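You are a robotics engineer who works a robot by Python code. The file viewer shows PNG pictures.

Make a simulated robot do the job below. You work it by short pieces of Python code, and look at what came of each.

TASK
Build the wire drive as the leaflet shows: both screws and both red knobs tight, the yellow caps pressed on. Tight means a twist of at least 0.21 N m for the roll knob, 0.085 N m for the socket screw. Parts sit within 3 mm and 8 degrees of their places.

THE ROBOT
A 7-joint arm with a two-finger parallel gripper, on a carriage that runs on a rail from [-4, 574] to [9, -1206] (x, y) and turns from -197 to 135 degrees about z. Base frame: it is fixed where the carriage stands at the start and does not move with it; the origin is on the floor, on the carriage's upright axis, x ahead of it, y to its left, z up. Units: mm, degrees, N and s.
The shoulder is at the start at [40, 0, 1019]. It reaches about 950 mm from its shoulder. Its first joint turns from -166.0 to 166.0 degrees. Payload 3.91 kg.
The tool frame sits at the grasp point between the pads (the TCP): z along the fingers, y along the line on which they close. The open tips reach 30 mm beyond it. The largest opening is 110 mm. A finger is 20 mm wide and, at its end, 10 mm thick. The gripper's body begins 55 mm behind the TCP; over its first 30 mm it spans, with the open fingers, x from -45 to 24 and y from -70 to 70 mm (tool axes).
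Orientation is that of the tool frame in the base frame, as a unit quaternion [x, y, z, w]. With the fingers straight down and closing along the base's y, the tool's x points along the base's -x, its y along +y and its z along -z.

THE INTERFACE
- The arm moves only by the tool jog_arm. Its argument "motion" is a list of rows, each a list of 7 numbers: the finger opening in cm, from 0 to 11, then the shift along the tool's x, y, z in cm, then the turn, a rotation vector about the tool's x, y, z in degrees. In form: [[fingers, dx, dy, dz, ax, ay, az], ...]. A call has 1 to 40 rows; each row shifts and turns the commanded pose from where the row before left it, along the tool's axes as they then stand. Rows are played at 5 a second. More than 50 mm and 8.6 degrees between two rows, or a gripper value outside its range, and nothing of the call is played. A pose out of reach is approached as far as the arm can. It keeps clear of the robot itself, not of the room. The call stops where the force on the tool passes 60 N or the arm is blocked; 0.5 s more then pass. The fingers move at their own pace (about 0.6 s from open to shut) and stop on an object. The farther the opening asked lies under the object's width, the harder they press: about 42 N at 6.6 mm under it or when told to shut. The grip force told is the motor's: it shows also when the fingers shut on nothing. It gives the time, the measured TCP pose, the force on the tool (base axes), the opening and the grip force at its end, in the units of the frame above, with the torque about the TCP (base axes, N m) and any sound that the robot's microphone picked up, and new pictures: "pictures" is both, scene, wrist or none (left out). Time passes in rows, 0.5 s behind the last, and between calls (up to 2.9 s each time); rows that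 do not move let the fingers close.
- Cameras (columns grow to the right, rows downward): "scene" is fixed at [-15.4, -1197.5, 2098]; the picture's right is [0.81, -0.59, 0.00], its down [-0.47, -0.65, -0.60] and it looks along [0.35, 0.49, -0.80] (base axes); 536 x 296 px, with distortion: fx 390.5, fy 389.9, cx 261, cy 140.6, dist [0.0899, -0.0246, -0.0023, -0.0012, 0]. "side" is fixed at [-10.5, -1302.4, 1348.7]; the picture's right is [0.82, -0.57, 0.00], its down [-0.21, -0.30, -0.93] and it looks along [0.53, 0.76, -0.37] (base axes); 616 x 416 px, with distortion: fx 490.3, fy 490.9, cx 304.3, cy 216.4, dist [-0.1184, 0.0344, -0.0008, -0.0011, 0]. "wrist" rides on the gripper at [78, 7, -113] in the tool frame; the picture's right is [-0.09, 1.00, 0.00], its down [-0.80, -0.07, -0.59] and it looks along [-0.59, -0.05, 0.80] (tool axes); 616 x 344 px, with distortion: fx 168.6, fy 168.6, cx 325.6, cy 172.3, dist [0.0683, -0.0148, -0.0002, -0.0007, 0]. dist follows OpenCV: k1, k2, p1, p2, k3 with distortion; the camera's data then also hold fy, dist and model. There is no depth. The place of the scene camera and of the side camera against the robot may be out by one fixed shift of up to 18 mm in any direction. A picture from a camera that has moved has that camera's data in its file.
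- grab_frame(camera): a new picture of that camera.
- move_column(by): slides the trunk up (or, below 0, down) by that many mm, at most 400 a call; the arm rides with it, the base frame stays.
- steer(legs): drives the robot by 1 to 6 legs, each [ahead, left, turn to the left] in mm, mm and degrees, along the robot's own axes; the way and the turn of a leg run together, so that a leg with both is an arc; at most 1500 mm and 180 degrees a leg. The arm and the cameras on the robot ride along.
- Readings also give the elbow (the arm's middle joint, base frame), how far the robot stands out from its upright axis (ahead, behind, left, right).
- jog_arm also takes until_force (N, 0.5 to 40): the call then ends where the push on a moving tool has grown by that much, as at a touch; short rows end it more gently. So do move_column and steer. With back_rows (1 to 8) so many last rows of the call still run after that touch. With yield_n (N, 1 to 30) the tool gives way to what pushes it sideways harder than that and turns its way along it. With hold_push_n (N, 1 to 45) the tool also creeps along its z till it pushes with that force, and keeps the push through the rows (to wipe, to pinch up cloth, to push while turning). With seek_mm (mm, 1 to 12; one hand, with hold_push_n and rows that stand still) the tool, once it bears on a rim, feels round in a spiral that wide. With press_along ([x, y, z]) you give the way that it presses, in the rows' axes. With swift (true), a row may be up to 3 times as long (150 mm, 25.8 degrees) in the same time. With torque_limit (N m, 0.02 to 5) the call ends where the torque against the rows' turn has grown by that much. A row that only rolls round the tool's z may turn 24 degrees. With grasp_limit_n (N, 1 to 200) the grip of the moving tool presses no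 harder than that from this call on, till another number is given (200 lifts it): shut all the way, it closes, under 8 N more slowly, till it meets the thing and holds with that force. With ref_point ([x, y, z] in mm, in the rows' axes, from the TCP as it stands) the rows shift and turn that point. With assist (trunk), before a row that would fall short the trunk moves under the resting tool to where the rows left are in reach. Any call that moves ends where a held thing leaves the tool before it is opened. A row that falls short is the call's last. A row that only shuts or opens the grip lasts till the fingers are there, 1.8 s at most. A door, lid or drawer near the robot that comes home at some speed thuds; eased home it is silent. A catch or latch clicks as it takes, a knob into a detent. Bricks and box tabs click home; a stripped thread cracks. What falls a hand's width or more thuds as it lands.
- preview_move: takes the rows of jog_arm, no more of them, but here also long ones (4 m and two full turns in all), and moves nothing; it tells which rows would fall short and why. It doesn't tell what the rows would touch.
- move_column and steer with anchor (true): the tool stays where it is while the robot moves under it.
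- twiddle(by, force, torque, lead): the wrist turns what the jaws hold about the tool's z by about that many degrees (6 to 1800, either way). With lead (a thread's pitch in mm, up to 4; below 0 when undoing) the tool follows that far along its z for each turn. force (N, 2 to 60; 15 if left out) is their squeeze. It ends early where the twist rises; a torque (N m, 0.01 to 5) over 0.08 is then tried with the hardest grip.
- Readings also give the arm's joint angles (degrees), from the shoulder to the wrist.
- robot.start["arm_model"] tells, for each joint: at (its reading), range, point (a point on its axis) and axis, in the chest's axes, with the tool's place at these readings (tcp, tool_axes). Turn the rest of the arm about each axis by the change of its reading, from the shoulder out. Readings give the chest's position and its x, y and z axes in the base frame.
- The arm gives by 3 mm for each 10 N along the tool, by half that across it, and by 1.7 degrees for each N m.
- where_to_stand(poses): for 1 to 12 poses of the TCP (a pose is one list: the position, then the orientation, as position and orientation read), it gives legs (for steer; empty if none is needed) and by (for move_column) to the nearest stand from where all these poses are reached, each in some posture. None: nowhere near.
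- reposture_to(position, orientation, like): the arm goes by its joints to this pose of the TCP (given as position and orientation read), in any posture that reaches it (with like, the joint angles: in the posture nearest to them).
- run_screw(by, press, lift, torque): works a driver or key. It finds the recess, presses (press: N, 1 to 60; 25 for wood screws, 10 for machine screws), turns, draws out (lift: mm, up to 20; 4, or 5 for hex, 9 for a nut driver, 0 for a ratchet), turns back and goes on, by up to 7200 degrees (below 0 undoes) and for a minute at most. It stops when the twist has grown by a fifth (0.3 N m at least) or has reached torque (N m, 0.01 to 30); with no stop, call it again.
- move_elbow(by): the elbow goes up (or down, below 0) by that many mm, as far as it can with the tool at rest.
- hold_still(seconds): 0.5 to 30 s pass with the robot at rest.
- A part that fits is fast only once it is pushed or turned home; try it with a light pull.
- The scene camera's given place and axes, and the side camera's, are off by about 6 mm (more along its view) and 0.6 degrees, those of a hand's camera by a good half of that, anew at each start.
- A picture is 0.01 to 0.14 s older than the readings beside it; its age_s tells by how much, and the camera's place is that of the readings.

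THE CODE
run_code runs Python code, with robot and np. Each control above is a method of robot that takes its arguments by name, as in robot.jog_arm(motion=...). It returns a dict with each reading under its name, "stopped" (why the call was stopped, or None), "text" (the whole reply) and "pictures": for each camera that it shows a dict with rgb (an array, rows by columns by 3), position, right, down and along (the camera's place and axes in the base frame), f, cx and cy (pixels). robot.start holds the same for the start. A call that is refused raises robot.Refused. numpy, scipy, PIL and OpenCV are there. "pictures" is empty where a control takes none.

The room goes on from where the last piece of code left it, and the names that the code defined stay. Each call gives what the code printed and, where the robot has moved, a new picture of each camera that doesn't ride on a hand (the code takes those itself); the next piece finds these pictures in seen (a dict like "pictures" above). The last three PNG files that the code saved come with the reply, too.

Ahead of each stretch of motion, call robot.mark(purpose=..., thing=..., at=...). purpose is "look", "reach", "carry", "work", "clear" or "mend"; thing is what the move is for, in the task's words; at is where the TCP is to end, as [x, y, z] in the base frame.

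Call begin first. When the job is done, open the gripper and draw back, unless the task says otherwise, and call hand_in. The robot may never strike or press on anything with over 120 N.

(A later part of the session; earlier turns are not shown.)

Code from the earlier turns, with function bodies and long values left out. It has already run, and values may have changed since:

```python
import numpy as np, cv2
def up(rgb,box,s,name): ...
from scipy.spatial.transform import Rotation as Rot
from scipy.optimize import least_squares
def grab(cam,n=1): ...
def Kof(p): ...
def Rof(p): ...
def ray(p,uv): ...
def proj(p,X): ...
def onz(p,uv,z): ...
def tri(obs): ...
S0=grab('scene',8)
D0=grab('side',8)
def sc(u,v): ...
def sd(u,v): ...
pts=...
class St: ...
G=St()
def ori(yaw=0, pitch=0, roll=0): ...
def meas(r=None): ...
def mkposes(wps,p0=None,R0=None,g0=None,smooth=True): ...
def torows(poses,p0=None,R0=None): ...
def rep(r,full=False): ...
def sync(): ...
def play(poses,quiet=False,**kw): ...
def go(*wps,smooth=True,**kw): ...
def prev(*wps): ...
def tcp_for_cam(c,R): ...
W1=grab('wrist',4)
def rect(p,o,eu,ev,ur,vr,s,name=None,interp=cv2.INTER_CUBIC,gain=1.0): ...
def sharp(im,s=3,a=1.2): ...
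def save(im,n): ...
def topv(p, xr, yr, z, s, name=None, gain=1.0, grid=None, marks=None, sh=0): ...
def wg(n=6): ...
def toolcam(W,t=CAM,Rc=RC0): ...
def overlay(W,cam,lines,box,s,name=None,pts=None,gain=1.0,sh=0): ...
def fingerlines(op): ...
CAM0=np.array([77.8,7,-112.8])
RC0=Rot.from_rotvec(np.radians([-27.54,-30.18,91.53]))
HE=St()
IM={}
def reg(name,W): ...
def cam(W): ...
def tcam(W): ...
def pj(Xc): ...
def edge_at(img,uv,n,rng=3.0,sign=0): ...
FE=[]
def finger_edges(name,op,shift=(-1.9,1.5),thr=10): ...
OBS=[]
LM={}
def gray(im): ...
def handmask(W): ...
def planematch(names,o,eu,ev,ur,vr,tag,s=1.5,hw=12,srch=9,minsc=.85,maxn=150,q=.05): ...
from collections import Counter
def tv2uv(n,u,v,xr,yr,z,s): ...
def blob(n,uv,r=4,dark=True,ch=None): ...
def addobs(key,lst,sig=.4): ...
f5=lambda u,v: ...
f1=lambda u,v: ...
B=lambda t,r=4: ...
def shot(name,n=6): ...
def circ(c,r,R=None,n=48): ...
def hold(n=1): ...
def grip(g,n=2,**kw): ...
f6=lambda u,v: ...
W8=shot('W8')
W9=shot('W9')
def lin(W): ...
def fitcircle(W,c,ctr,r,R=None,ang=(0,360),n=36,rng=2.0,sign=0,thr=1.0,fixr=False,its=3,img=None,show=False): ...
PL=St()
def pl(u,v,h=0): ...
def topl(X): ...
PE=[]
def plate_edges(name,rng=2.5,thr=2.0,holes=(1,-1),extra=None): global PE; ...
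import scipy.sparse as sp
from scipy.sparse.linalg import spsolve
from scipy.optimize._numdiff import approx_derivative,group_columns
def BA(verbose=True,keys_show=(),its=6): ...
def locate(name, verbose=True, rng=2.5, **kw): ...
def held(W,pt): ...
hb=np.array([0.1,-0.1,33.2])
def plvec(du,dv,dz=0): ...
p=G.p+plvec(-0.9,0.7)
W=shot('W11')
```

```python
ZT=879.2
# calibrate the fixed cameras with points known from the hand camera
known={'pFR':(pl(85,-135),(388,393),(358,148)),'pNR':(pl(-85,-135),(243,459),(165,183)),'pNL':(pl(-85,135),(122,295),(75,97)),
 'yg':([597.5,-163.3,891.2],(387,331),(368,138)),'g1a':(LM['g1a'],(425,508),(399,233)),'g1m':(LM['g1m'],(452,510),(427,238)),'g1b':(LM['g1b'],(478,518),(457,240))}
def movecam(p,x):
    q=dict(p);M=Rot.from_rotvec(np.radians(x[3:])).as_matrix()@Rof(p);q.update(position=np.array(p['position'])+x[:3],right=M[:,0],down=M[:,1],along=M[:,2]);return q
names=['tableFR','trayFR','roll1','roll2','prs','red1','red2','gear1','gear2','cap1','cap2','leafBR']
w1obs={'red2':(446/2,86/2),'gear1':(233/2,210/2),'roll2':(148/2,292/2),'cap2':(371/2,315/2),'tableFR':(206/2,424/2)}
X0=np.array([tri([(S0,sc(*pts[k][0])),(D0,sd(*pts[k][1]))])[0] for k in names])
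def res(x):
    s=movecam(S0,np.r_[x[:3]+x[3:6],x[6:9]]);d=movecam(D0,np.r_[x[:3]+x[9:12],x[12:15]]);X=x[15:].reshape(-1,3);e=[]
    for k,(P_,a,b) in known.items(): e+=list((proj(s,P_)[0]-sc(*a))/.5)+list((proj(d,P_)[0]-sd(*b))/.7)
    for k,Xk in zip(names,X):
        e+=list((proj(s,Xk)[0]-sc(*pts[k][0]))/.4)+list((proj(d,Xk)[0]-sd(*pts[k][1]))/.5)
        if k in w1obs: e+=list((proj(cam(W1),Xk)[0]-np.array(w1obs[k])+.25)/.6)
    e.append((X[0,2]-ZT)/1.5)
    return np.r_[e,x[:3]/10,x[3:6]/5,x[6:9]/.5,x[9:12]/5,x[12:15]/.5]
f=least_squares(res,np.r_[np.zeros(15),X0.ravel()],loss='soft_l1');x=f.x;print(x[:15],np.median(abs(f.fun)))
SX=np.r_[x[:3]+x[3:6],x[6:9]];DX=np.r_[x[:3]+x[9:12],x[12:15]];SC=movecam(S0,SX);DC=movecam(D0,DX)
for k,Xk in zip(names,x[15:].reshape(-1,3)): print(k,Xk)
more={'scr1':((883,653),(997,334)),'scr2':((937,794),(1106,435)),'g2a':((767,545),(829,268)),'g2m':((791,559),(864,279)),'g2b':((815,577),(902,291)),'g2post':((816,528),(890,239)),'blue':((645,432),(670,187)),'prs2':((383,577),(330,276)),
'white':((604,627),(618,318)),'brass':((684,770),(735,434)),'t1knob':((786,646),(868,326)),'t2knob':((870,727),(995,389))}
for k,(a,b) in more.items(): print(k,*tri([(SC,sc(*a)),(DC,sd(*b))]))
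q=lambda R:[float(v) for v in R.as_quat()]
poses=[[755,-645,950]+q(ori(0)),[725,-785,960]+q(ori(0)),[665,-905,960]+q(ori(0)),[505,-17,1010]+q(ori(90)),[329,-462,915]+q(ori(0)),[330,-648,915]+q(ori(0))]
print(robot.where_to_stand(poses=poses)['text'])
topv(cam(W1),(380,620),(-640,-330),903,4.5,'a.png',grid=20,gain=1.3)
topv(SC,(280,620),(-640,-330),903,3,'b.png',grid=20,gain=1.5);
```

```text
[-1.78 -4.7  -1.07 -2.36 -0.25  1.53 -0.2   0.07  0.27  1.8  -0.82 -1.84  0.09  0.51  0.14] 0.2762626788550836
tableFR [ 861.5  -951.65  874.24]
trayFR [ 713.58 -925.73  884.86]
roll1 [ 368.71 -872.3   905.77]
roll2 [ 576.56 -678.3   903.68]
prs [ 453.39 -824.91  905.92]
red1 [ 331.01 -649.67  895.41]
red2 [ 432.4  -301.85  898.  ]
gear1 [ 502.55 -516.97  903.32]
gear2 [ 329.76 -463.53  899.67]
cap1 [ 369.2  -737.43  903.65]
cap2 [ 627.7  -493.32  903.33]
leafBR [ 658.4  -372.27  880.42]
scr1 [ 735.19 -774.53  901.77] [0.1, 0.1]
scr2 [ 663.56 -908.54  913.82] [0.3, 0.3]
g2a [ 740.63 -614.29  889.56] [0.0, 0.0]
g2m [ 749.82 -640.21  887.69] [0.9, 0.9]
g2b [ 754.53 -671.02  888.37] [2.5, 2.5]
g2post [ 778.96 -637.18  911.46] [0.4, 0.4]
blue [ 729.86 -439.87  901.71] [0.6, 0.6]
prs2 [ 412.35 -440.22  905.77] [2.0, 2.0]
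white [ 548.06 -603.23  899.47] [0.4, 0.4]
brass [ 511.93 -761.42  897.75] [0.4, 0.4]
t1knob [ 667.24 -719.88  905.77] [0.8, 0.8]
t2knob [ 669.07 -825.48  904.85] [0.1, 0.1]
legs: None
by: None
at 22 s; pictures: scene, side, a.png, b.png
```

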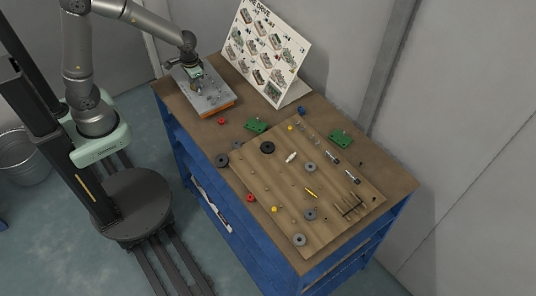

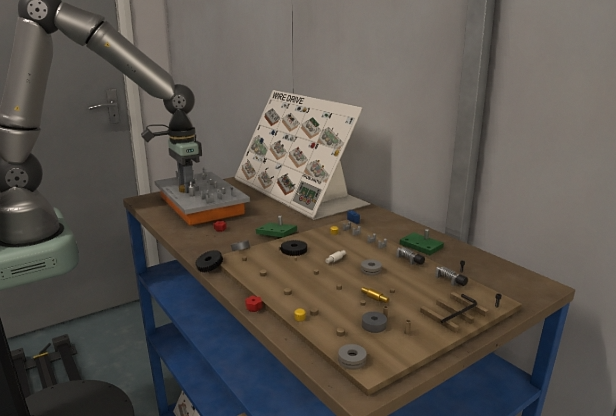

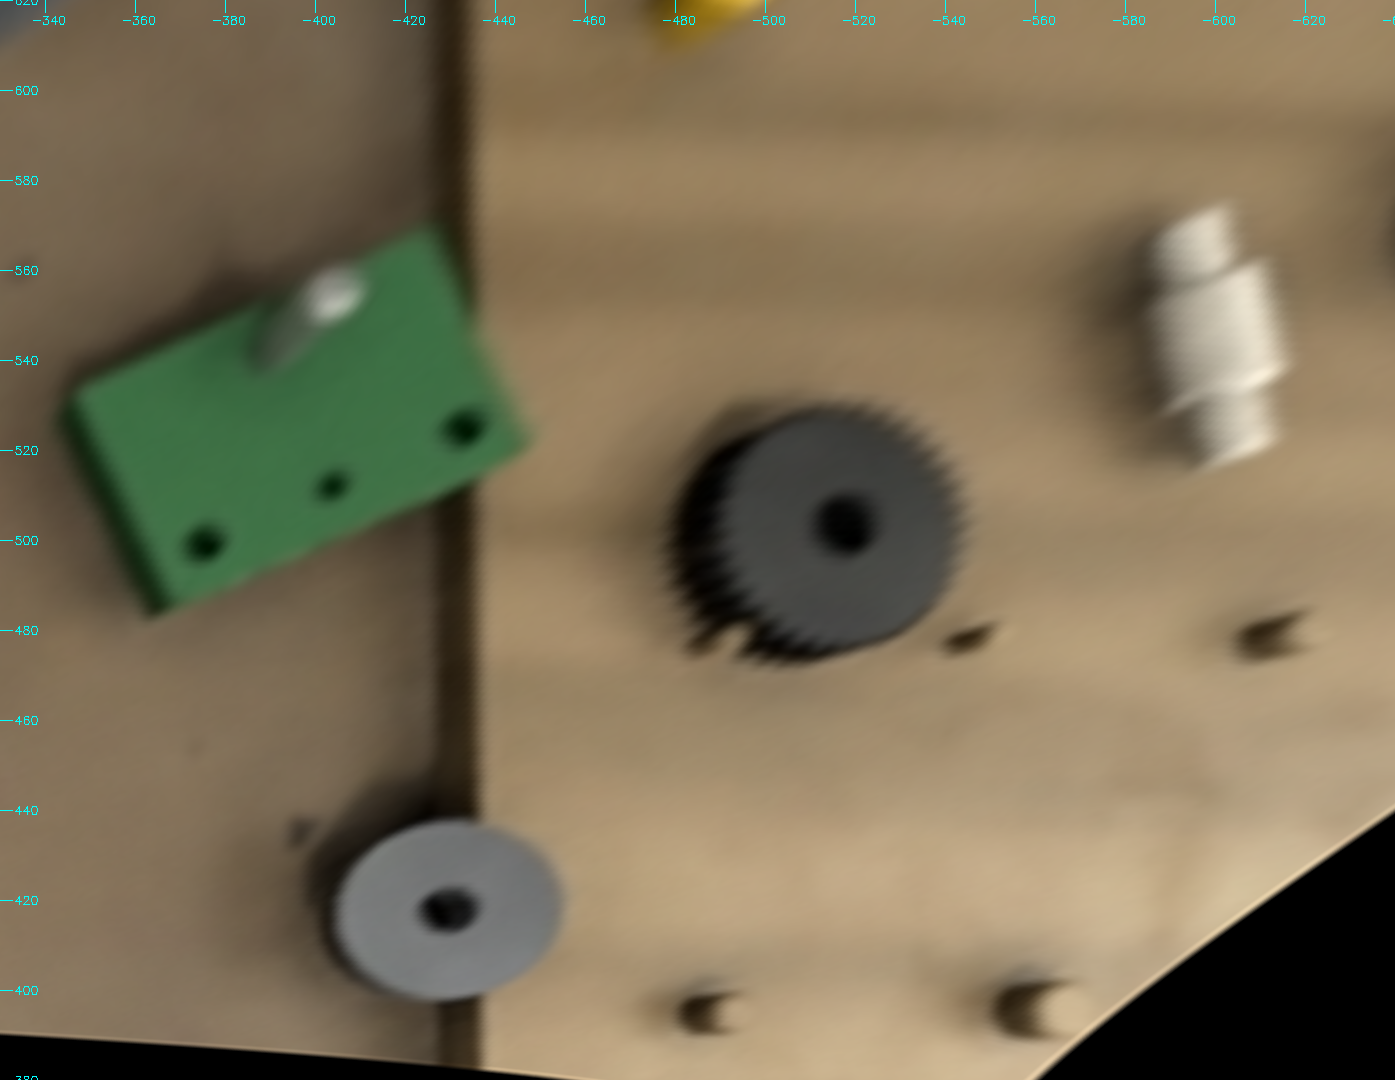

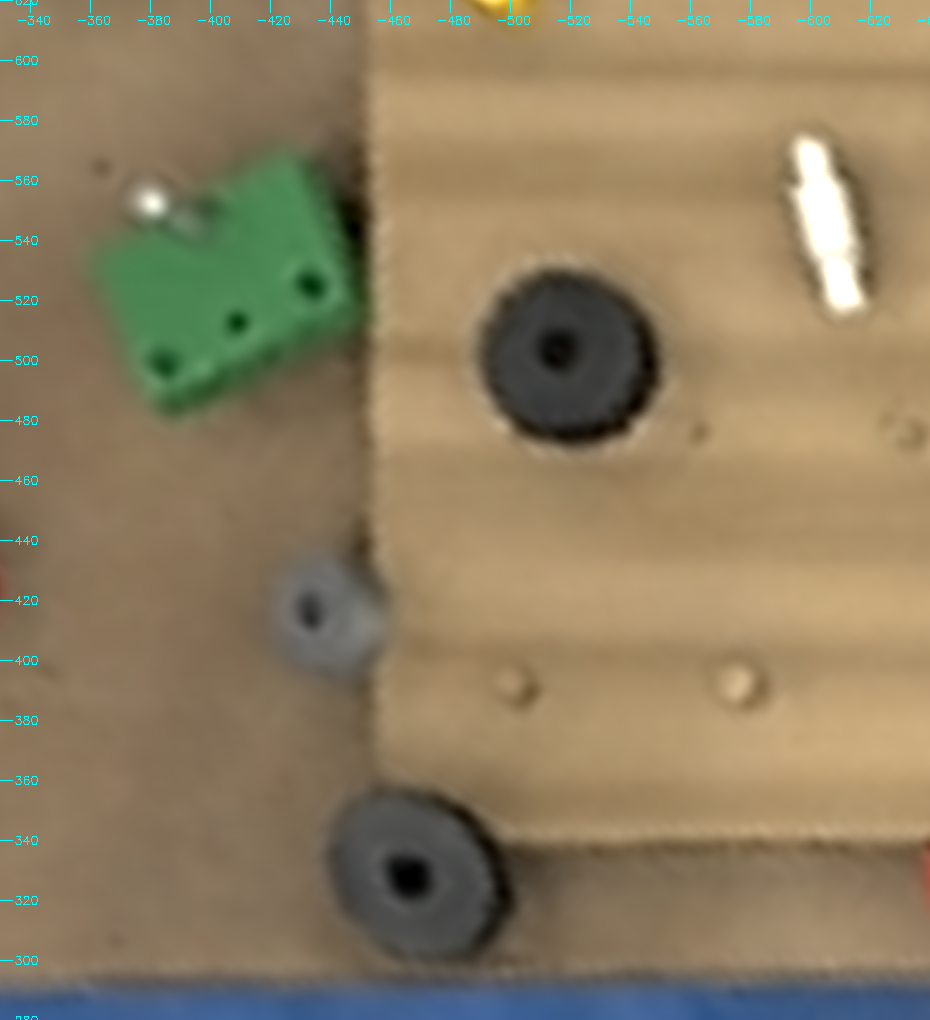

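```python
robot.mark(purpose='clear',thing='yellow gear',at=[425,-120,1015])
r=grip(4.1,1)
p=G.p.copy()
r=go(dict(p=[p[0],p[1],990],v=20),dict(p=[440,-130,1020],v=30,g=5.5,R=ori(-15)))
W=shot('W12');locate('W12')
def steer(dy,**kw):
    r=robot.steer(legs=[[0,dy,0]],**kw);G.last=r;sync();rep(r,True);return r
robot.mark(purpose='reach',thing='black gear',at=[503,-517,923])
steer(-260)
r=go(dict(p=[495,-500,1005],R=ori(-75),g=7),dict(p=[503,-517.5,975],R=ori(-90),g=7.2))
W13=shot('W13')
topv(cam(IM['W12']),(360,560),(-270,20),PL.x[2],4,'a.png',grid=20,gain=1.2)
topv(cam(W13),(280,640),(-640,-380),903.2,3.2,'b.png',grid=20,gain=1.3)
up(W13['rgb'],(0,0,616,230),2.5,'c.png')
```

```text
t 23.0 pos [ 425.4 -120.6  961.9] cmd-err [ 0.96 -1.55  1.4 ] rot-err [ 0.12  0.23 -0.15] F [0.0, 0.3, 0.6] T [0.0, 0.01, -0.01] open 40.5 grip 0.1 stopped None
   J [4.8, 12.1, -13.8, 121.1, 3.9, 47.4, -17.4] trunk [-464.0, 126.0]
   > mean force: [0.5, -0.22, -0.13]
   > joints allow a turn about the tool's z of: [250.0, -160.0]
t 24.7 pos [ 440.7 -130.6 1019.4] cmd-err [ 0.7 -0.6 -0.6] rot-err [ 0.11 -0.01 -0.06] F [-0.9, 0.7, -0.6] T [0.0, -0.04, 0.03] open 54.9 grip 0.0 stopped None
   J [4.0, 9.5, -15.4, 113.8, 3.1, 57.0, -5.9] trunk [-464.0, 126.0]
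   > joints allow a turn about the tool's z of: [180.0, -170.0]
W12 {(0, 1): 8, (1, 1): 25, (1, -1): 14, ('h', -1): 1}
W12 fix [-0.11 -0.03 -0.59 -0.01  0.05  0.03] med 0.08 true [ 440.17 -130.27 1018.77] true-cmd [ 0.17 -0.27 -1.23] [ 0.07 -0.02  0.  ]
t 26.7 pos [ 443.6 -383.1 1018.9] cmd-err [0. 0. 0.] rot-err [0. 0. 0.] F [0.6, -0.2, 0.7] T [0.0, 0.01, 0.02] open 54.9 grip 0.1 stopped None
   J [4.0, 9.5, -15.4, 113.8, 3.1, 57.1, -6.0] trunk [-464.0, 126.0]
   > time: 26.7
   > position: [443.6, -383.1, 1018.9]
   > orientation: [0.125, 0.992, 0.001, 0.0]
   > wrist_force: [0.6, -0.2, 0.7]
   > wrist_torque: [0.0, 0.01, 0.02]
   > opening: 54.9
   > grip_force: 0.1
   > joint angles: [4.0, 9.5, -15.4, 113.8, 3.1, 57.1, -6.0]
   > elbow: [140.2, -273.1, 1388.0]
   > trunk travel left (down, up): [-464.0, 126.0]
   > robot x, y, heading: [3.4, -260.9, 0.7]
   > stands out: [495.0, 209.0, 1044.0, 1158.0]
   > chest position: [2.2, -258.8, 1018.7]
   > chest axes: [[0.9999, 0.0129, 0.0], [-0.0129, 0.9999, 0.0001], [0.0, -0.0001, 1.0]]
t 30.4 pos [ 506.4 -515.4  974.6] cmd-err [ 3.4  2.1 -0.4] rot-err [ 0.08 -0.24  0.32] F [0.3, 0.2, -0.4] T [-0.03, 0.04, 0.02] open 72.3 grip 0.1 stopped None
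   J [8.7, 29.5, -28.6, 95.4, 16.1, 59.2, 48.0] trunk [-464.0, 126.0]
   > joints allow a turn about the tool's z of: [160.0, -280.0]
at 30 s; pictures: scene, side, a.png, b.png, c.png
```

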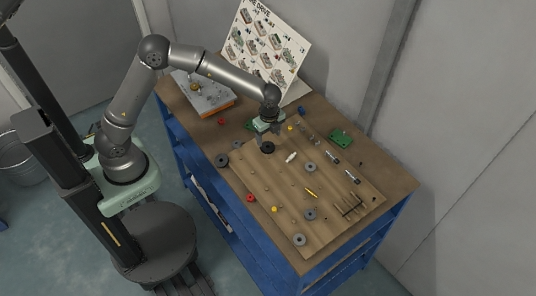

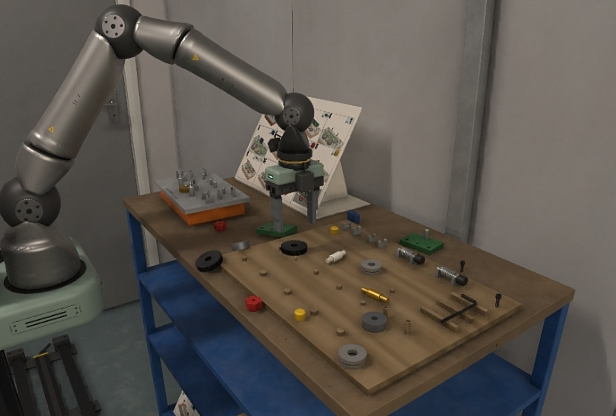

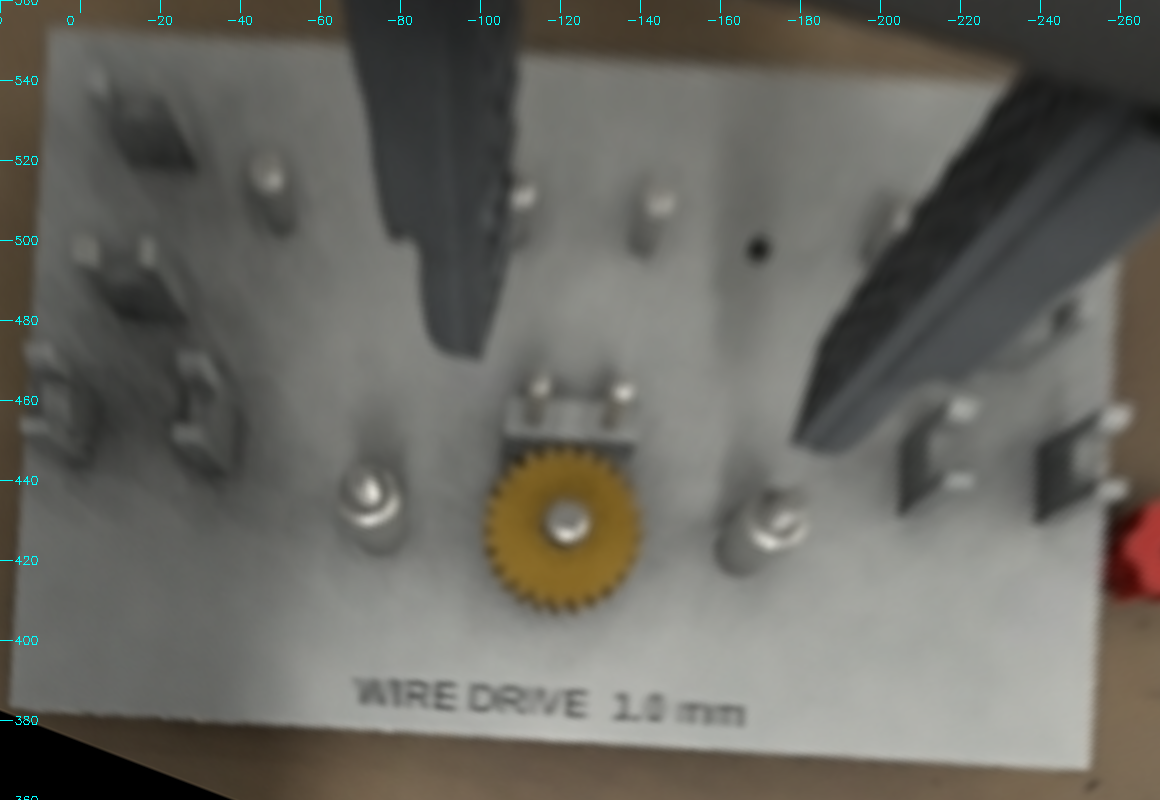

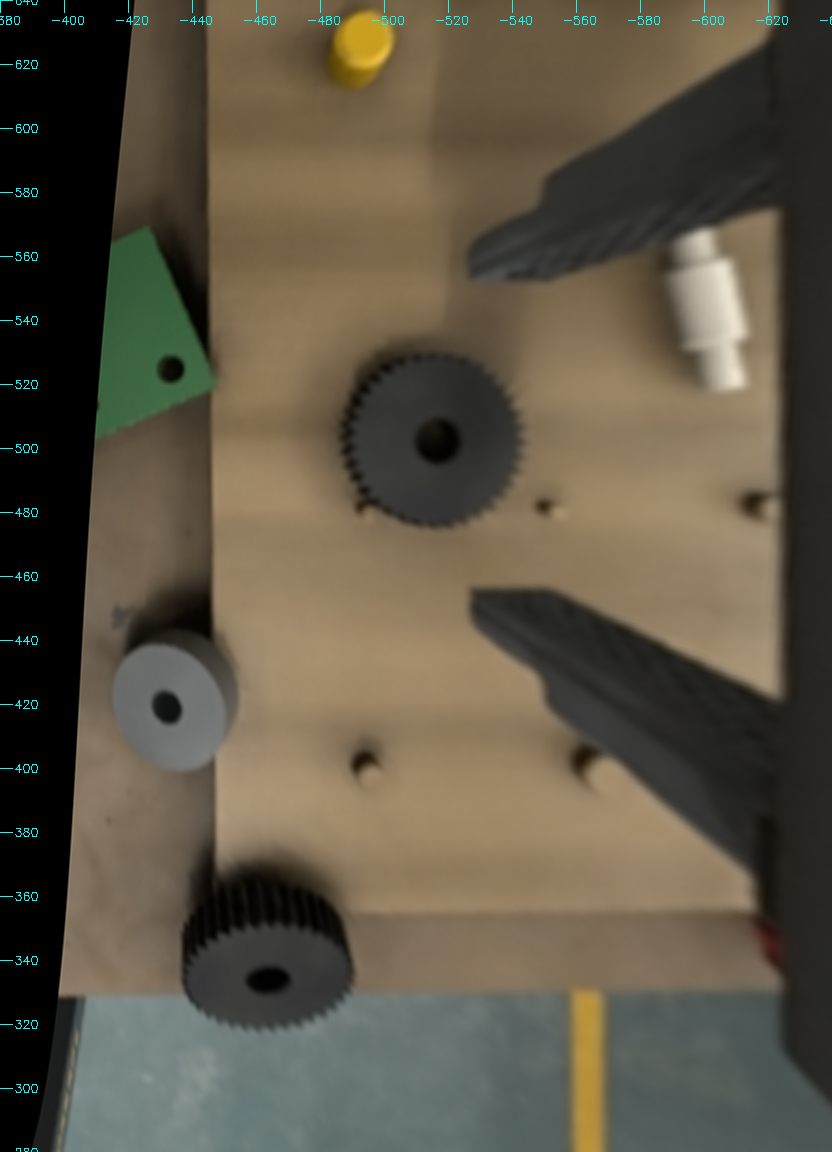

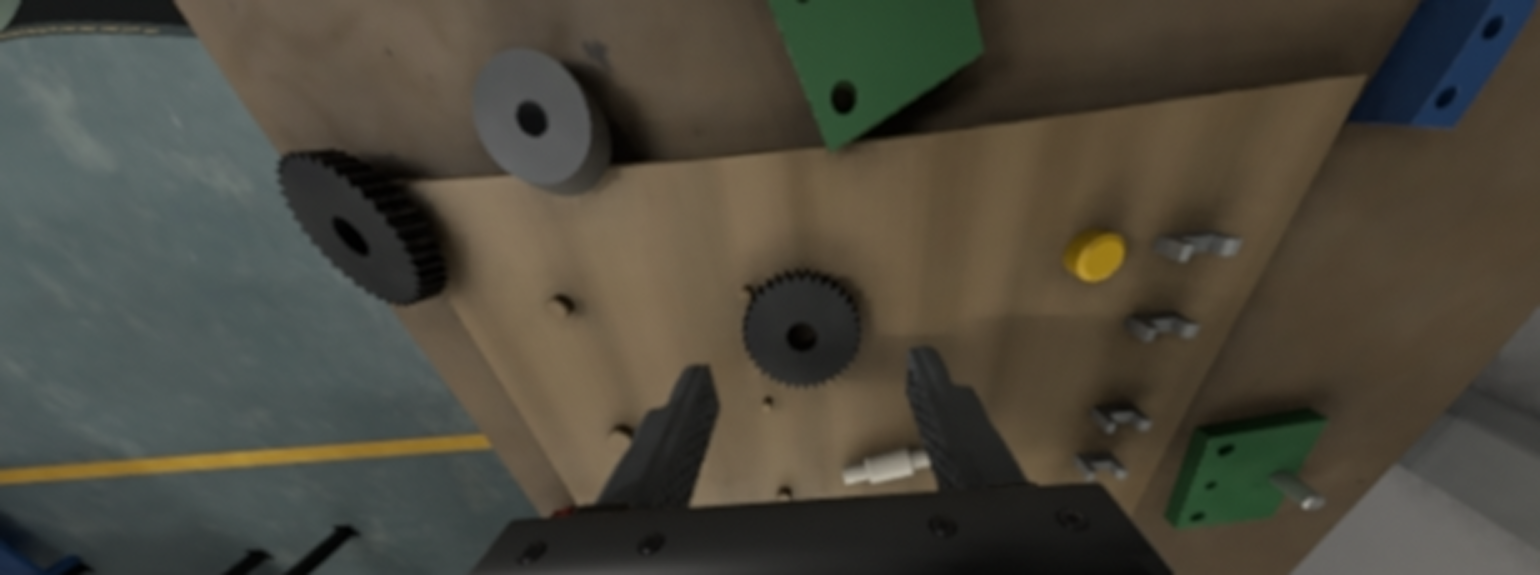

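```python
G.n=1
_play=play
def sync():
    G.p,G.R=meas();G.n=0
def blend(r):
    p,R=meas(r);G.n+=1;k=max(1/(G.n+1),.12)
    G.p=G.p+k*(p-G.p);G.R=Rot.from_rotvec(k*(R*G.R.inv()).as_rotvec())*G.R
def go(*wps,smooth=True,**kw):
    r=play(mkposes(wps,smooth=smooth),**kw)
    if not r['stopped'] and not kw and np.linalg.norm(r['wrist_force'])<3: blend(r)
    return r
G.n=0;blend(G.last);G.p=G.p+0.4*(W13['p0']-G.p)
c1,_=fitcircle(W13,cam(W13),[502.3,-516.4,903.2],7,sign=1,thr=.2)
c2,_=fitcircle(W1,cam(W1),[503,-517.5,903.2],7,sign=1,thr=.2)
addobs('bg1',[('W13',proj(cam(W13),c1)[0]),('W1',proj(cam(W1),c2)[0])],.25)
a13=((280,640),(-640,-380),903.2,3.2);f13=lambda u,v:('W13',tv2uv('W13',u,v,*a13))
addobs('g1b',[B(f13(171,369),8)],.25)
c3,_=fitcircle(W13,cam(W13),[627.5,-493.5,903.2],8.5,ang=(-80,80),thr=1)
addobs('cap2',[('W13',proj(cam(W13),c3)[0])],.6)
addobs('prs2',[B(f13(167,707),8),B(('W1',(233/2,73/2)),7)],.3)
addobs('trayFL',[('W13',((1366+.5)/2.5-.5,(75+.5)/2.5-.5))],.6)
BA(verbose=['W13','W1'],keys_show=['bg1','g1b','cap2','prs2'])
W13['cp']=G.p.copy()
```

```text
circle [ 502.18 -516.72  903.2 ] r 7.51 n 36 mad 0.09
circle [ 503.42 -517.44  903.2 ] r 7.41 n 36 mad 0.13
circle [ 628.33 -494.7   903.2 ] r 7.78 n 36 mad 0.06
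HE [ 2.76  1.27  0.48 -0.24 -0.46 -0.19  0.7   0.36] sd [0.23 0.19 0.35 0.06 0.06 0.05 0.19 0.23] 
PL [ 460.36 -121.98  929.31   -3.41   84.79  135.05] sd [0.3  0.22 0.41 0.05 0.12 0.16] med px 0.022 0.064
W1 [ 0.54  0.2   0.61  0.01 -0.08  0.06] 48 86 true-cmd [-0.05 -0.62  0.91] [-0.01  0.02  0.06]
W13 [ 0.13  0.04 -0.12  0.   -0.   -0.  ] 4 0 true-cmd [ 3.5   2.7  -0.02] [ 0.11 -0.18  0.35]
bg1 [ 502.45 -515.93  904.58] sd [0.43 0.82 1.12] [('W13', [0.0, -0.0]), ('W1', [-0.0, -0.0])]
g1b [ 524.99 -433.46  902.1 ] sd [0.38 0.48 0.71] [('W5', [-0.1, -0.0]), ('W1', [0.3, -0.0]), ('W13', [0.0, 0.0])]
cap2 [ 628.38 -494.71  902.78] sd [0.9  0.96 1.1 ] [('W5', [0.1, 2.0]), ('W1', [-0.3, 0.7]), ('W13', [-0.2, -0.1])]
prs2 [ 417.71 -431.9   900.28] sd [0.42 0.48 0.8 ] [('W13', [0.0, -0.0]), ('W1', [-0.0, -0.0])]
at 30 s; pictures: none, as the robot has not moved
```

```python
def down_to(p,R=None,g=None,v=25,slow=10,f=5):
    p=np.array(p,float);R=R or G.R;zt=R.apply([0,0,1.]);w=dict(p=p-zt*slow,R=R,v=v)
    if g is not None: w['g']=g
    poses=mkposes([w,dict(p=p,v=5)]);return play(poses,until_force=f)
r=down_to([502.4,-516.3,923.6],ori(-90),g=6.8)
W=shot('W14');ct,_=fitcircle(W,tcam(W),[0,0,20],7.3,sign=1,thr=.2,rng=3)
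print(r['stopped'],held(W,ct))
if not r['stopped'] and abs(ct[0])<3 and abs(ct[1])<4:
    r=grip(0,3,grasp_limit_n=25)
    W=shot('W15');ct,_=fitcircle(W,tcam(W),[0,0,20],7.3,sign=1,thr=.2,rng=3)
overlay(W,tcam(W),[circ(ct,7.3),circ(ct,27.5)],(230,90,420,210),7,'a.png',gain=1.6);
```

```text
t 33.0 pos [ 500.  -517.2  923.6] cmd-err [-2.4 -0.9  0. ] rot-err [-0.16  0.16 -0.16] F [-0.2, 0.6, 0.3] T [-0.01, -0.01, 0.0] open 68.3 grip 0.0 stopped None
   J [9.6, 32.9, -27.4, 99.1, 18.0, 52.4, 46.7] trunk [-464.0, 126.0]
   > joints allow a turn about the tool's z of: [160.0, -280.0]
circle [-0.19  1.33 20.  ] r 7.48 n 36 mad 0.01
None [ 502.17 -517.23  903.64]
t 34.5 pos [ 500.1 -517.2  923.6] cmd-err [-2.3 -0.9  0. ] rot-err [-0.16  0.16 -0.16] F [-0.3, 0.1, 0.5] T [-0.04, 0.05, 0.01] open 50.9 grip 24.4 stopped None
   J [9.6, 32.9, -27.4, 99.1, 18.0, 52.4, 46.6] trunk [-464.0, 126.0]
   > mean force: [0.09, -0.03, 0.01]
   > joints allow a turn about the tool's z of: [160.0, -280.0]
circle [-0.1  -0.03 20.  ] r 7.45 n 36 mad 0.02
at 35 s; pictures: scene, side, a.png
```

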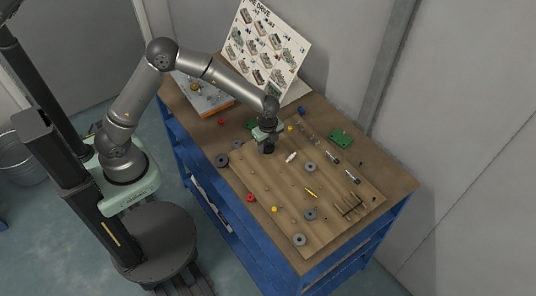

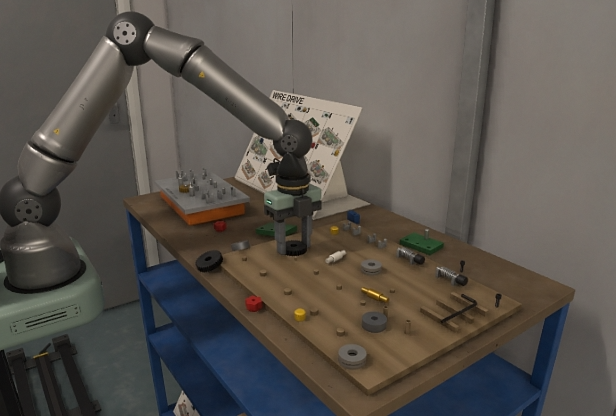

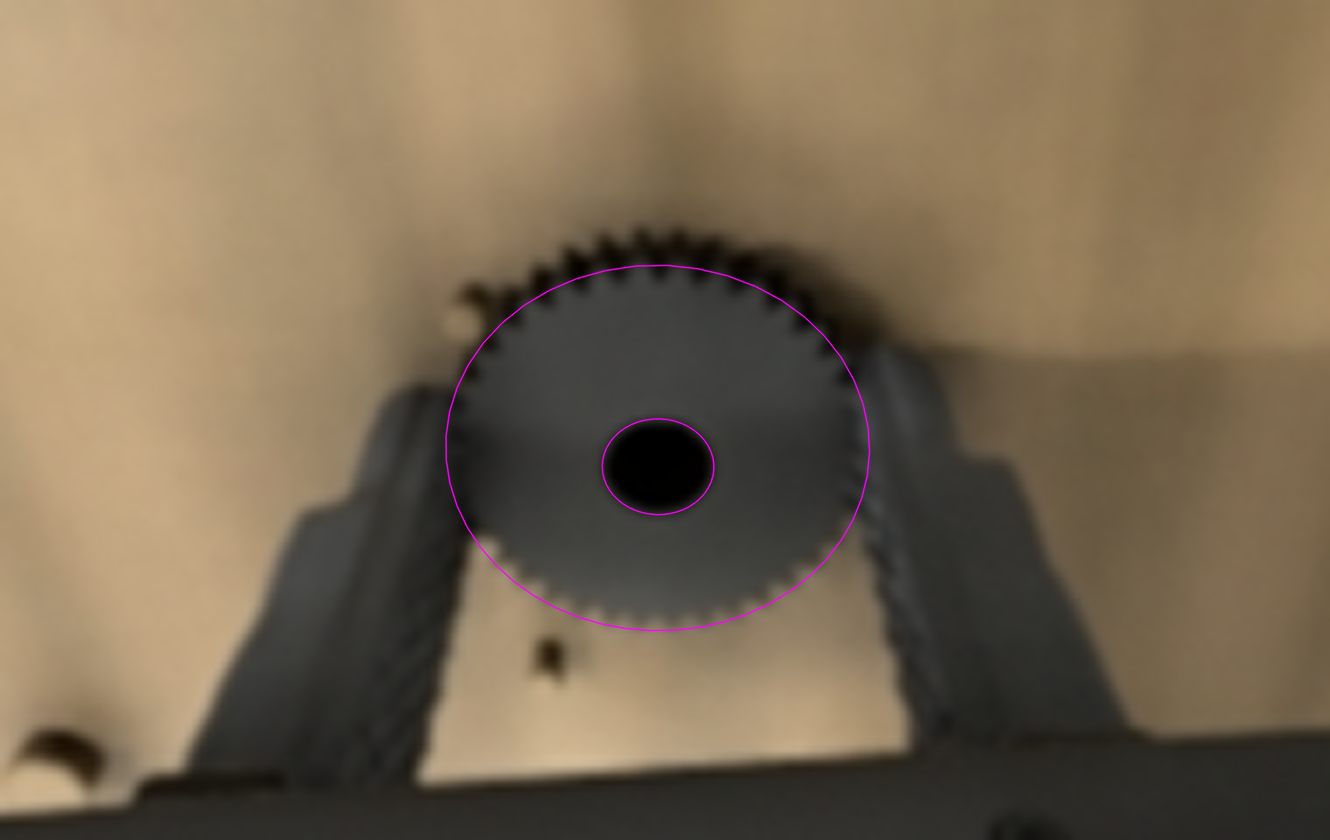

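```python
tg=pl(-35,45)
robot.mark(purpose='carry',thing='black gear',at=[round(tg[0]),round(tg[1]),962])
p=G.p.copy()
r=go(dict(p=p+[0,0,30],v=20),dict(p=[485,-430,1015]),dict(p=[435,-120,1025],R=ori(-90)),dict(p=[tg[0],tg[1],1012],v=30))
W=shot('W16');locate('W16')
hb=np.array([-0.1,0,32.3]);print('bottom in plate frame',topl(held(W,hb)))
def platelines():
    L=[[pl(85,135),pl(85,-135),pl(-85,-135),pl(-85,135),pl(85,135)]]
    L=[np.concatenate([np.linspace(a,b,20) for a,b in zip(L[0][:-1],L[0][1:])])]
    return L+[circ(pl(-35,45),6.5),circ(pl(-35,-45),6.5),circ(pl(40,45),2.5),circ(pl(40,-45),2.5)]
overlay(W,cam(W),platelines(),(190,20,470,210),5.5,'a.png',gain=1.2);
```

```text
t 38.4 pos [ 427.4  -76.  1012.2] cmd-err [-0.7  -1.02  0.2 ] rot-err [-0.24  0.24 -0.16] F [0.2, -0.6, -2.0] T [0.01, 0.0, 0.01] open 50.9 grip 24.3 stopped None
   J [-36.3, 10.9, -12.9, 113.1, 2.7, 56.7, 113.0] trunk [-464.0, 126.0]
   > joints allow a turn about the tool's z of: [60.0, -290.0]
W16 {(0, 1): 24, (0, -1): 15, (1, 1): 27, ('h', 1): 1}
W16 fix [-0.16  0.8  -0.46 -0.04  0.04 -0.12] med 0.08 true [ 427.82  -74.85 1012.26] true-cmd [-0.04  0.47  0.19] [-0.23  0.18 -0.17]
bottom in plate frame [-35.41  44.83  50.65]
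at 38 s; pictures: scene, side, a.png
```

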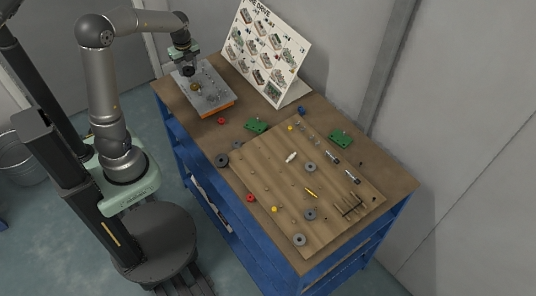

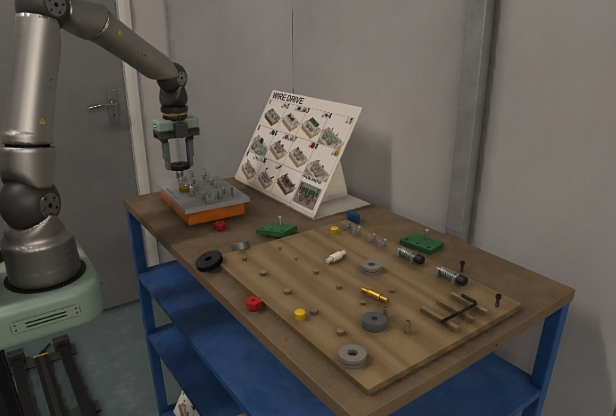

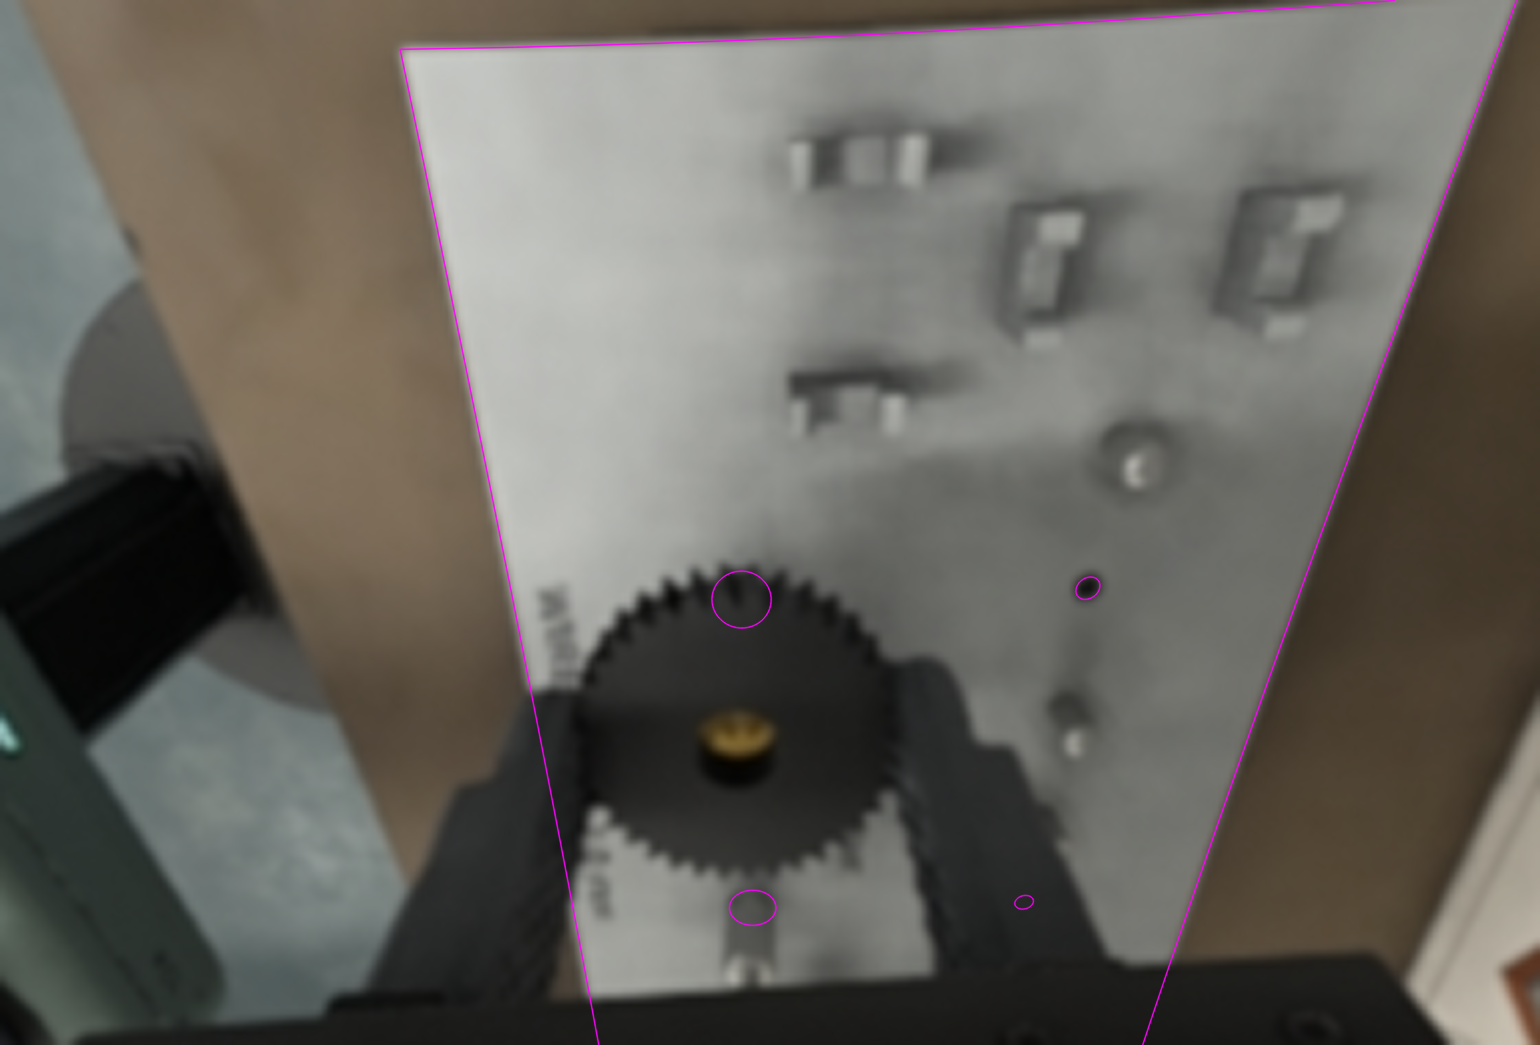

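```python
US=-35.25
NW=[17]
def look(loc=True,**kw):
    n='W%d'%NW[0];NW[0]+=1;W=shot(n);W['name']=n
    if loc: locate(n,**kw)
    return W
def err(W,hb,u,v):
    e=topl(held(W,hb));print('  held pt in plate frame',e,'off',e[:2]-[u,v]);return np.array([u-e[0],v-e[1]]),e[2]
def lower(W,hb,u,v,h,speed=4,f=6,first=2,**kw):
    d,h0=err(W,hb,u,v);p=G.p+plvec(*d)
    return play(mkposes([dict(p=p+[0,0,-first],v=6),dict(p=p+[0,0,h-h0],v=speed)],smooth=False),until_force=f,**kw)
r=lower(W,hb,US,45,31,speed=5)
W=look()
if not r['stopped']:
    r=lower(W,hb,US,45,-1.5,speed=3.5,first=1)
    W=look();err(W,hb,US,45)
overlay(W,cam(W),platelines(),(190,20,470,210),5.5,'a.png',gain=1.2);
```

```text
held pt in plate frame [-35.41  44.83  50.65] off [-0.16 -0.17]
t 39.7 pos [428.2 -75.3 991.5] cmd-err [ 0.17 -0.14 -0.91] rot-err [-0.16  0.16 -0.11] F [0.4, 1.3, -2.4] T [-0.02, -0.01, -0.03] open 50.9 grip 24.5 stopped None
   J [-36.1, 12.5, -12.8, 114.5, 3.2, 53.6, 112.6] trunk [-464.0, 126.0]
   > joints allow a turn about the tool's z of: [60.0, -350.0]
W17 {(0, 1): 24, (0, -1): 13, (1, 1): 27, ('h', 1): 1}
W17 fix [ 0.04  0.32 -0.09 -0.08  0.02 -0.06] med 0.06 true [428.63 -74.63 991.96] true-cmd [ 0.59  0.52 -0.45] [-0.26  0.16 -0.21]
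  held pt in plate frame [-34.61  45.07  30.36] off [0.64 0.07]
t 42.1 pos [427.5 -74.6 962.3] cmd-err [0.11 0.59 1.74] rot-err [-0.16  0.16 -0.11] F [-0.2, -0.2, 1.9] T [0.05, -0.02, 0.02] open 50.9 grip 24.3 stopped None
   J [-35.8, 15.1, -12.4, 116.7, 4.1, 49.0, 112.0] trunk [-464.0, 126.0]
   > joints allow a turn about the tool's z of: [110.0, -340.0]
W18 {(0, 1): 21, (0, -1): 12, (1, 1): 27, ('h', 1): 1}
W18 fix [-0.09  0.06 -0.37 -0.07  0.06 -0.1 ] med 0.07 true [428.03 -73.84 961.82] true-cmd [0.65 1.35 1.27] [-0.25  0.17 -0.23]
  held pt in plate frame [-35.26  45.84   0.22] off [-0.01  0.84]
at 42 s; pictures: scene, side, a.png
```

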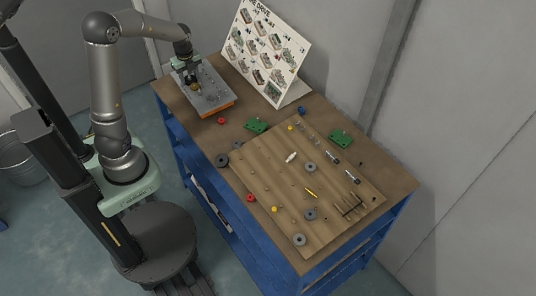

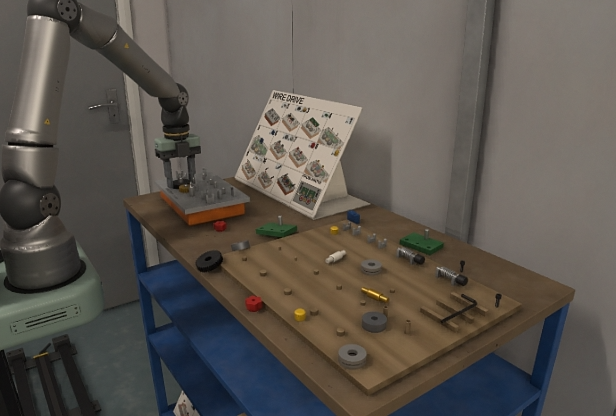

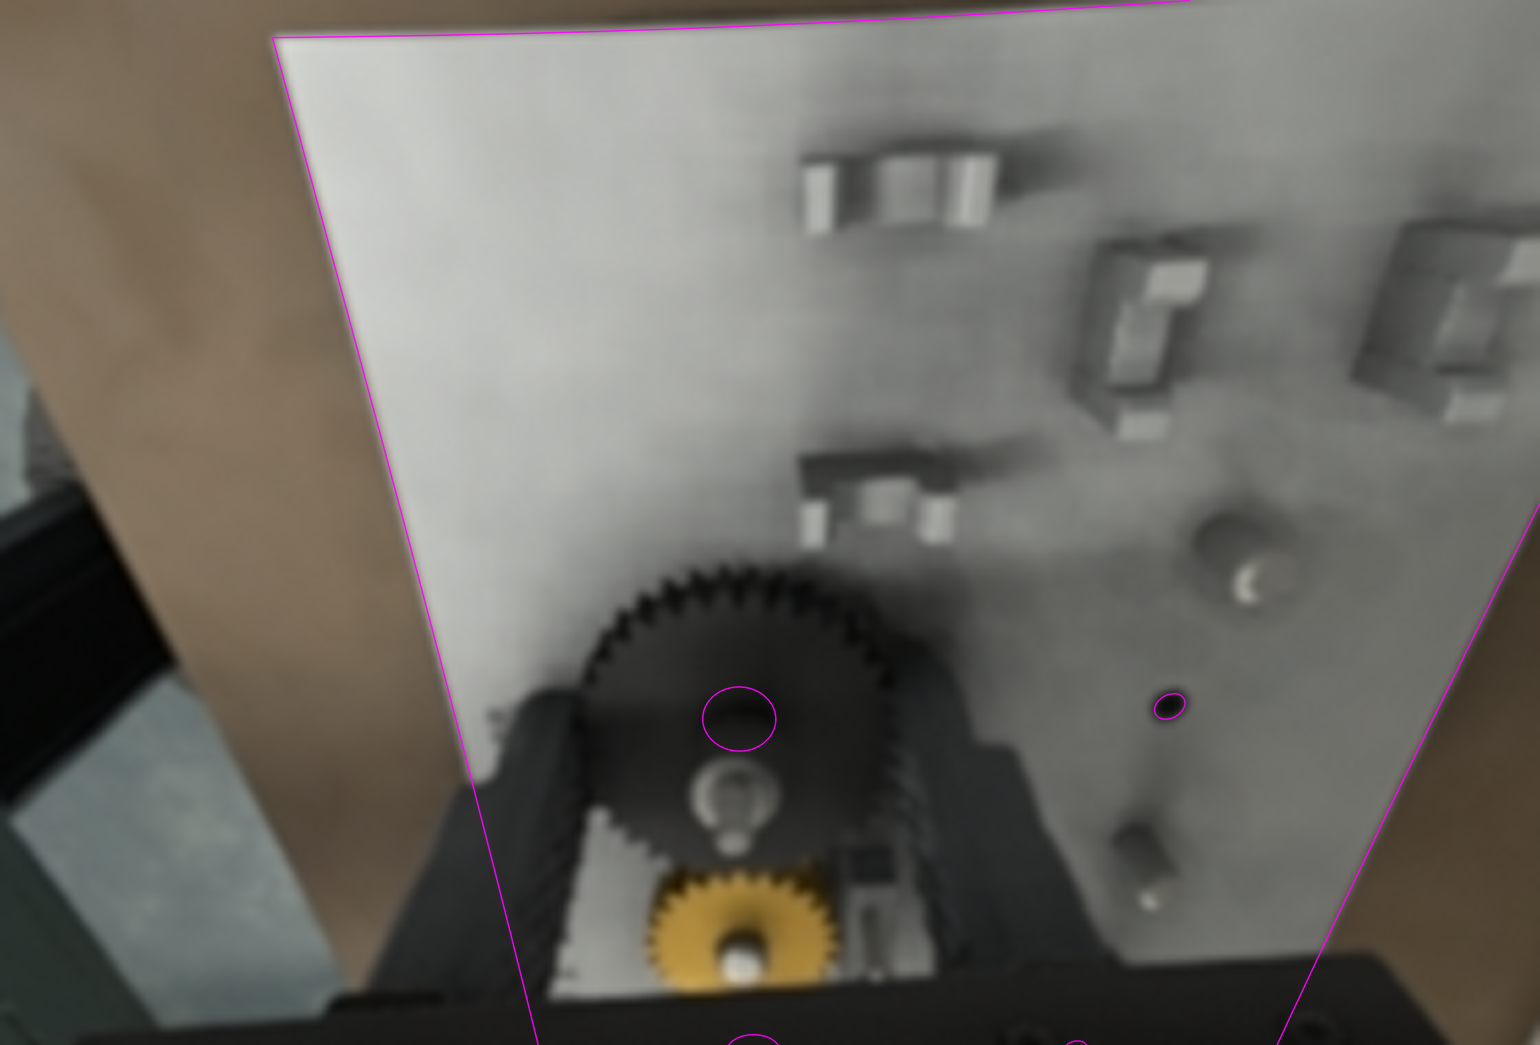

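```python
def Rn(n):
    n=np.array(n,float)/np.linalg.norm(n);ax=np.cross([0,0,1.],n);s=np.linalg.norm(ax)
    return Rot.from_rotvec(ax/s*np.arctan2(s,n[2])) if s>1e-9 else Rot.identity()
def fitdisc(views,ctr,n,rings,its=4,rng=2.5,prior=(3,8),thr=.15,fixz=None):
    # views: (W,cam,weight); rings: (radius,depth below top,angles,sign)
    x0=np.r_[ctr,np.degrees(n[0]/n[2]),np.degrees(n[1]/n[2]),[r[0] for r in rings]];x=x0.copy()
    def P(x,k,A):
        R=Rn([np.radians(x[3]),np.radians(x[4]),1]);return x[:3]+R.apply(np.c_[x[5+k]*np.cos(A),x[5+k]*np.sin(A),0*A-rings[k][1]])
    for it in range(its):
        ob=[]
        for vi,(W,c,wt) in enumerate(views):
            img=lin(W);hm=cv2.erode(handmask(W),np.ones((3,3),np.uint8)) if 'open' in W and np.linalg.norm(c['position'])>300 else None
            for k,(r,dep,angs,sign) in enumerate(rings):
                an=angs[vi] if isinstance(angs,dict) else angs
                if an is None: continue
                A=np.radians(np.linspace(an[0],an[1],max(6,int((an[1]-an[0])/(10 if r<12 else 4))),endpoint=False));uv=proj(c,P(x,k,A));u2=proj(c,P(x,k,A+.01));uc=proj(c,x[:3])[0]
                for a,p_,q_ in zip(A,uv,u2):
                    if not(5<p_[0]<img.shape[1]-5 and 5<p_[1]<img.shape[0]-5): continue
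                    if hm is not None and not hm[int(p_[1]),int(p_[0])]: continue
                    tg=(q_-p_)/np.linalg.norm(q_-p_);nn=np.array([-tg[1],tg[0]])
                    if nn@(p_-uc)<0: nn=-nn
                    e,s=edge_at(img,p_,nn,rng if it<2 else 1.5,sign)
                    if e is not None and s>thr: ob.append((vi,k,a,*(p_+e*nn),*nn,wt))
        ob=np.array(ob)
        def res(x):
            e=np.zeros(len(ob))
            for vi,(W,c,wt) in enumerate(views):
                for k in range(len(rings)):
                    m=(ob[:,0]==vi)&(ob[:,1]==k)
                    if m.any(): e[m]=((proj(c,P(x,k,ob[m,2]))-ob[m,3:5])*ob[m,5:7]).sum(1)*wt/.3
            return np.r_[e,(x-x0)/np.r_[[prior[0]]*2,fixz or prior[0],[prior[1]]*2,[.7]*len(rings)]]
        f=least_squares(res,x,loss='soft_l1');x=f.x
    nn=np.array([np.radians(x[3]),np.radians(x[4]),1]);nn/=np.linalg.norm(nn);sdv=np.sqrt(np.diag(np.linalg.inv(f.jac.T@f.jac)))
    print('disc',x[:3],'n',np.round(nn,3).tolist(),'tilt %.1f toward %.0f'%(np.degrees(np.arccos(nn[2])),np.degrees(np.arctan2(nn[1],nn[0]))),'r',x[5:],'sd',sdv[:5],'N',len(ob),'med %.2f'%(np.median(abs(f.fun[:len(ob)]))*.3))
    return x[:3],nn,x[5:]
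def crop(W,c,ctr,half,s,lines=(),gain=1.5,sh=0,pts=None):
    u,v=np.round(proj(c,ctr)[0]).astype(int);h,w=W['rgb'].shape[:2];u=int(np.clip(u,half,w-half));v=int(np.clip(v,half,h-half))
    return overlay(W,c,list(lines),(u-half,v-half,u+half,v+half),s,gain=gain,sh=sh,pts=pts)
def hs(ims,name):
    H=max(i.shape[0] for i in ims);save(np.hstack([np.pad(i,((0,H-i.shape[0]),(0,4),(0,0))) for i in ims]),name)
c,n,rr=fitdisc([(W13,cam(W13),1),(D0,DC,.15),(S0,SC,.15)],[330.5,-463,900],[-.33,0.03,.94],[(7.3,0,(0,360),1),(26.3,0,{0:(90,270),1:(-60,120),2:(-30,200)},1)])
L=[circ(c,7.3,Rn(n)),circ(c,27.3,Rn(n)),circ(c-12*n,27.3,Rn(n))]
hs([crop(W13,cam(W13),c,45,6,L,2),crop(D0,DC,c,22,12,L,2),crop(S0,SC,c,14,16,L,2)],'a.png')
print('lowest point',(c-12*n)[2]-26*np.sqrt(1-n[2]**2))
```

```text
disc [ 330.31 -464.03  899.46] n [-0.34, 0.002, 0.94] tilt 19.9 toward 180 r [ 7.48 27.53] sd [0.43 0.1  0.44 0.28 0.24] N 249 med 0.06
lowest point 879.3261371117675
at 42 s; pictures: a.png
```

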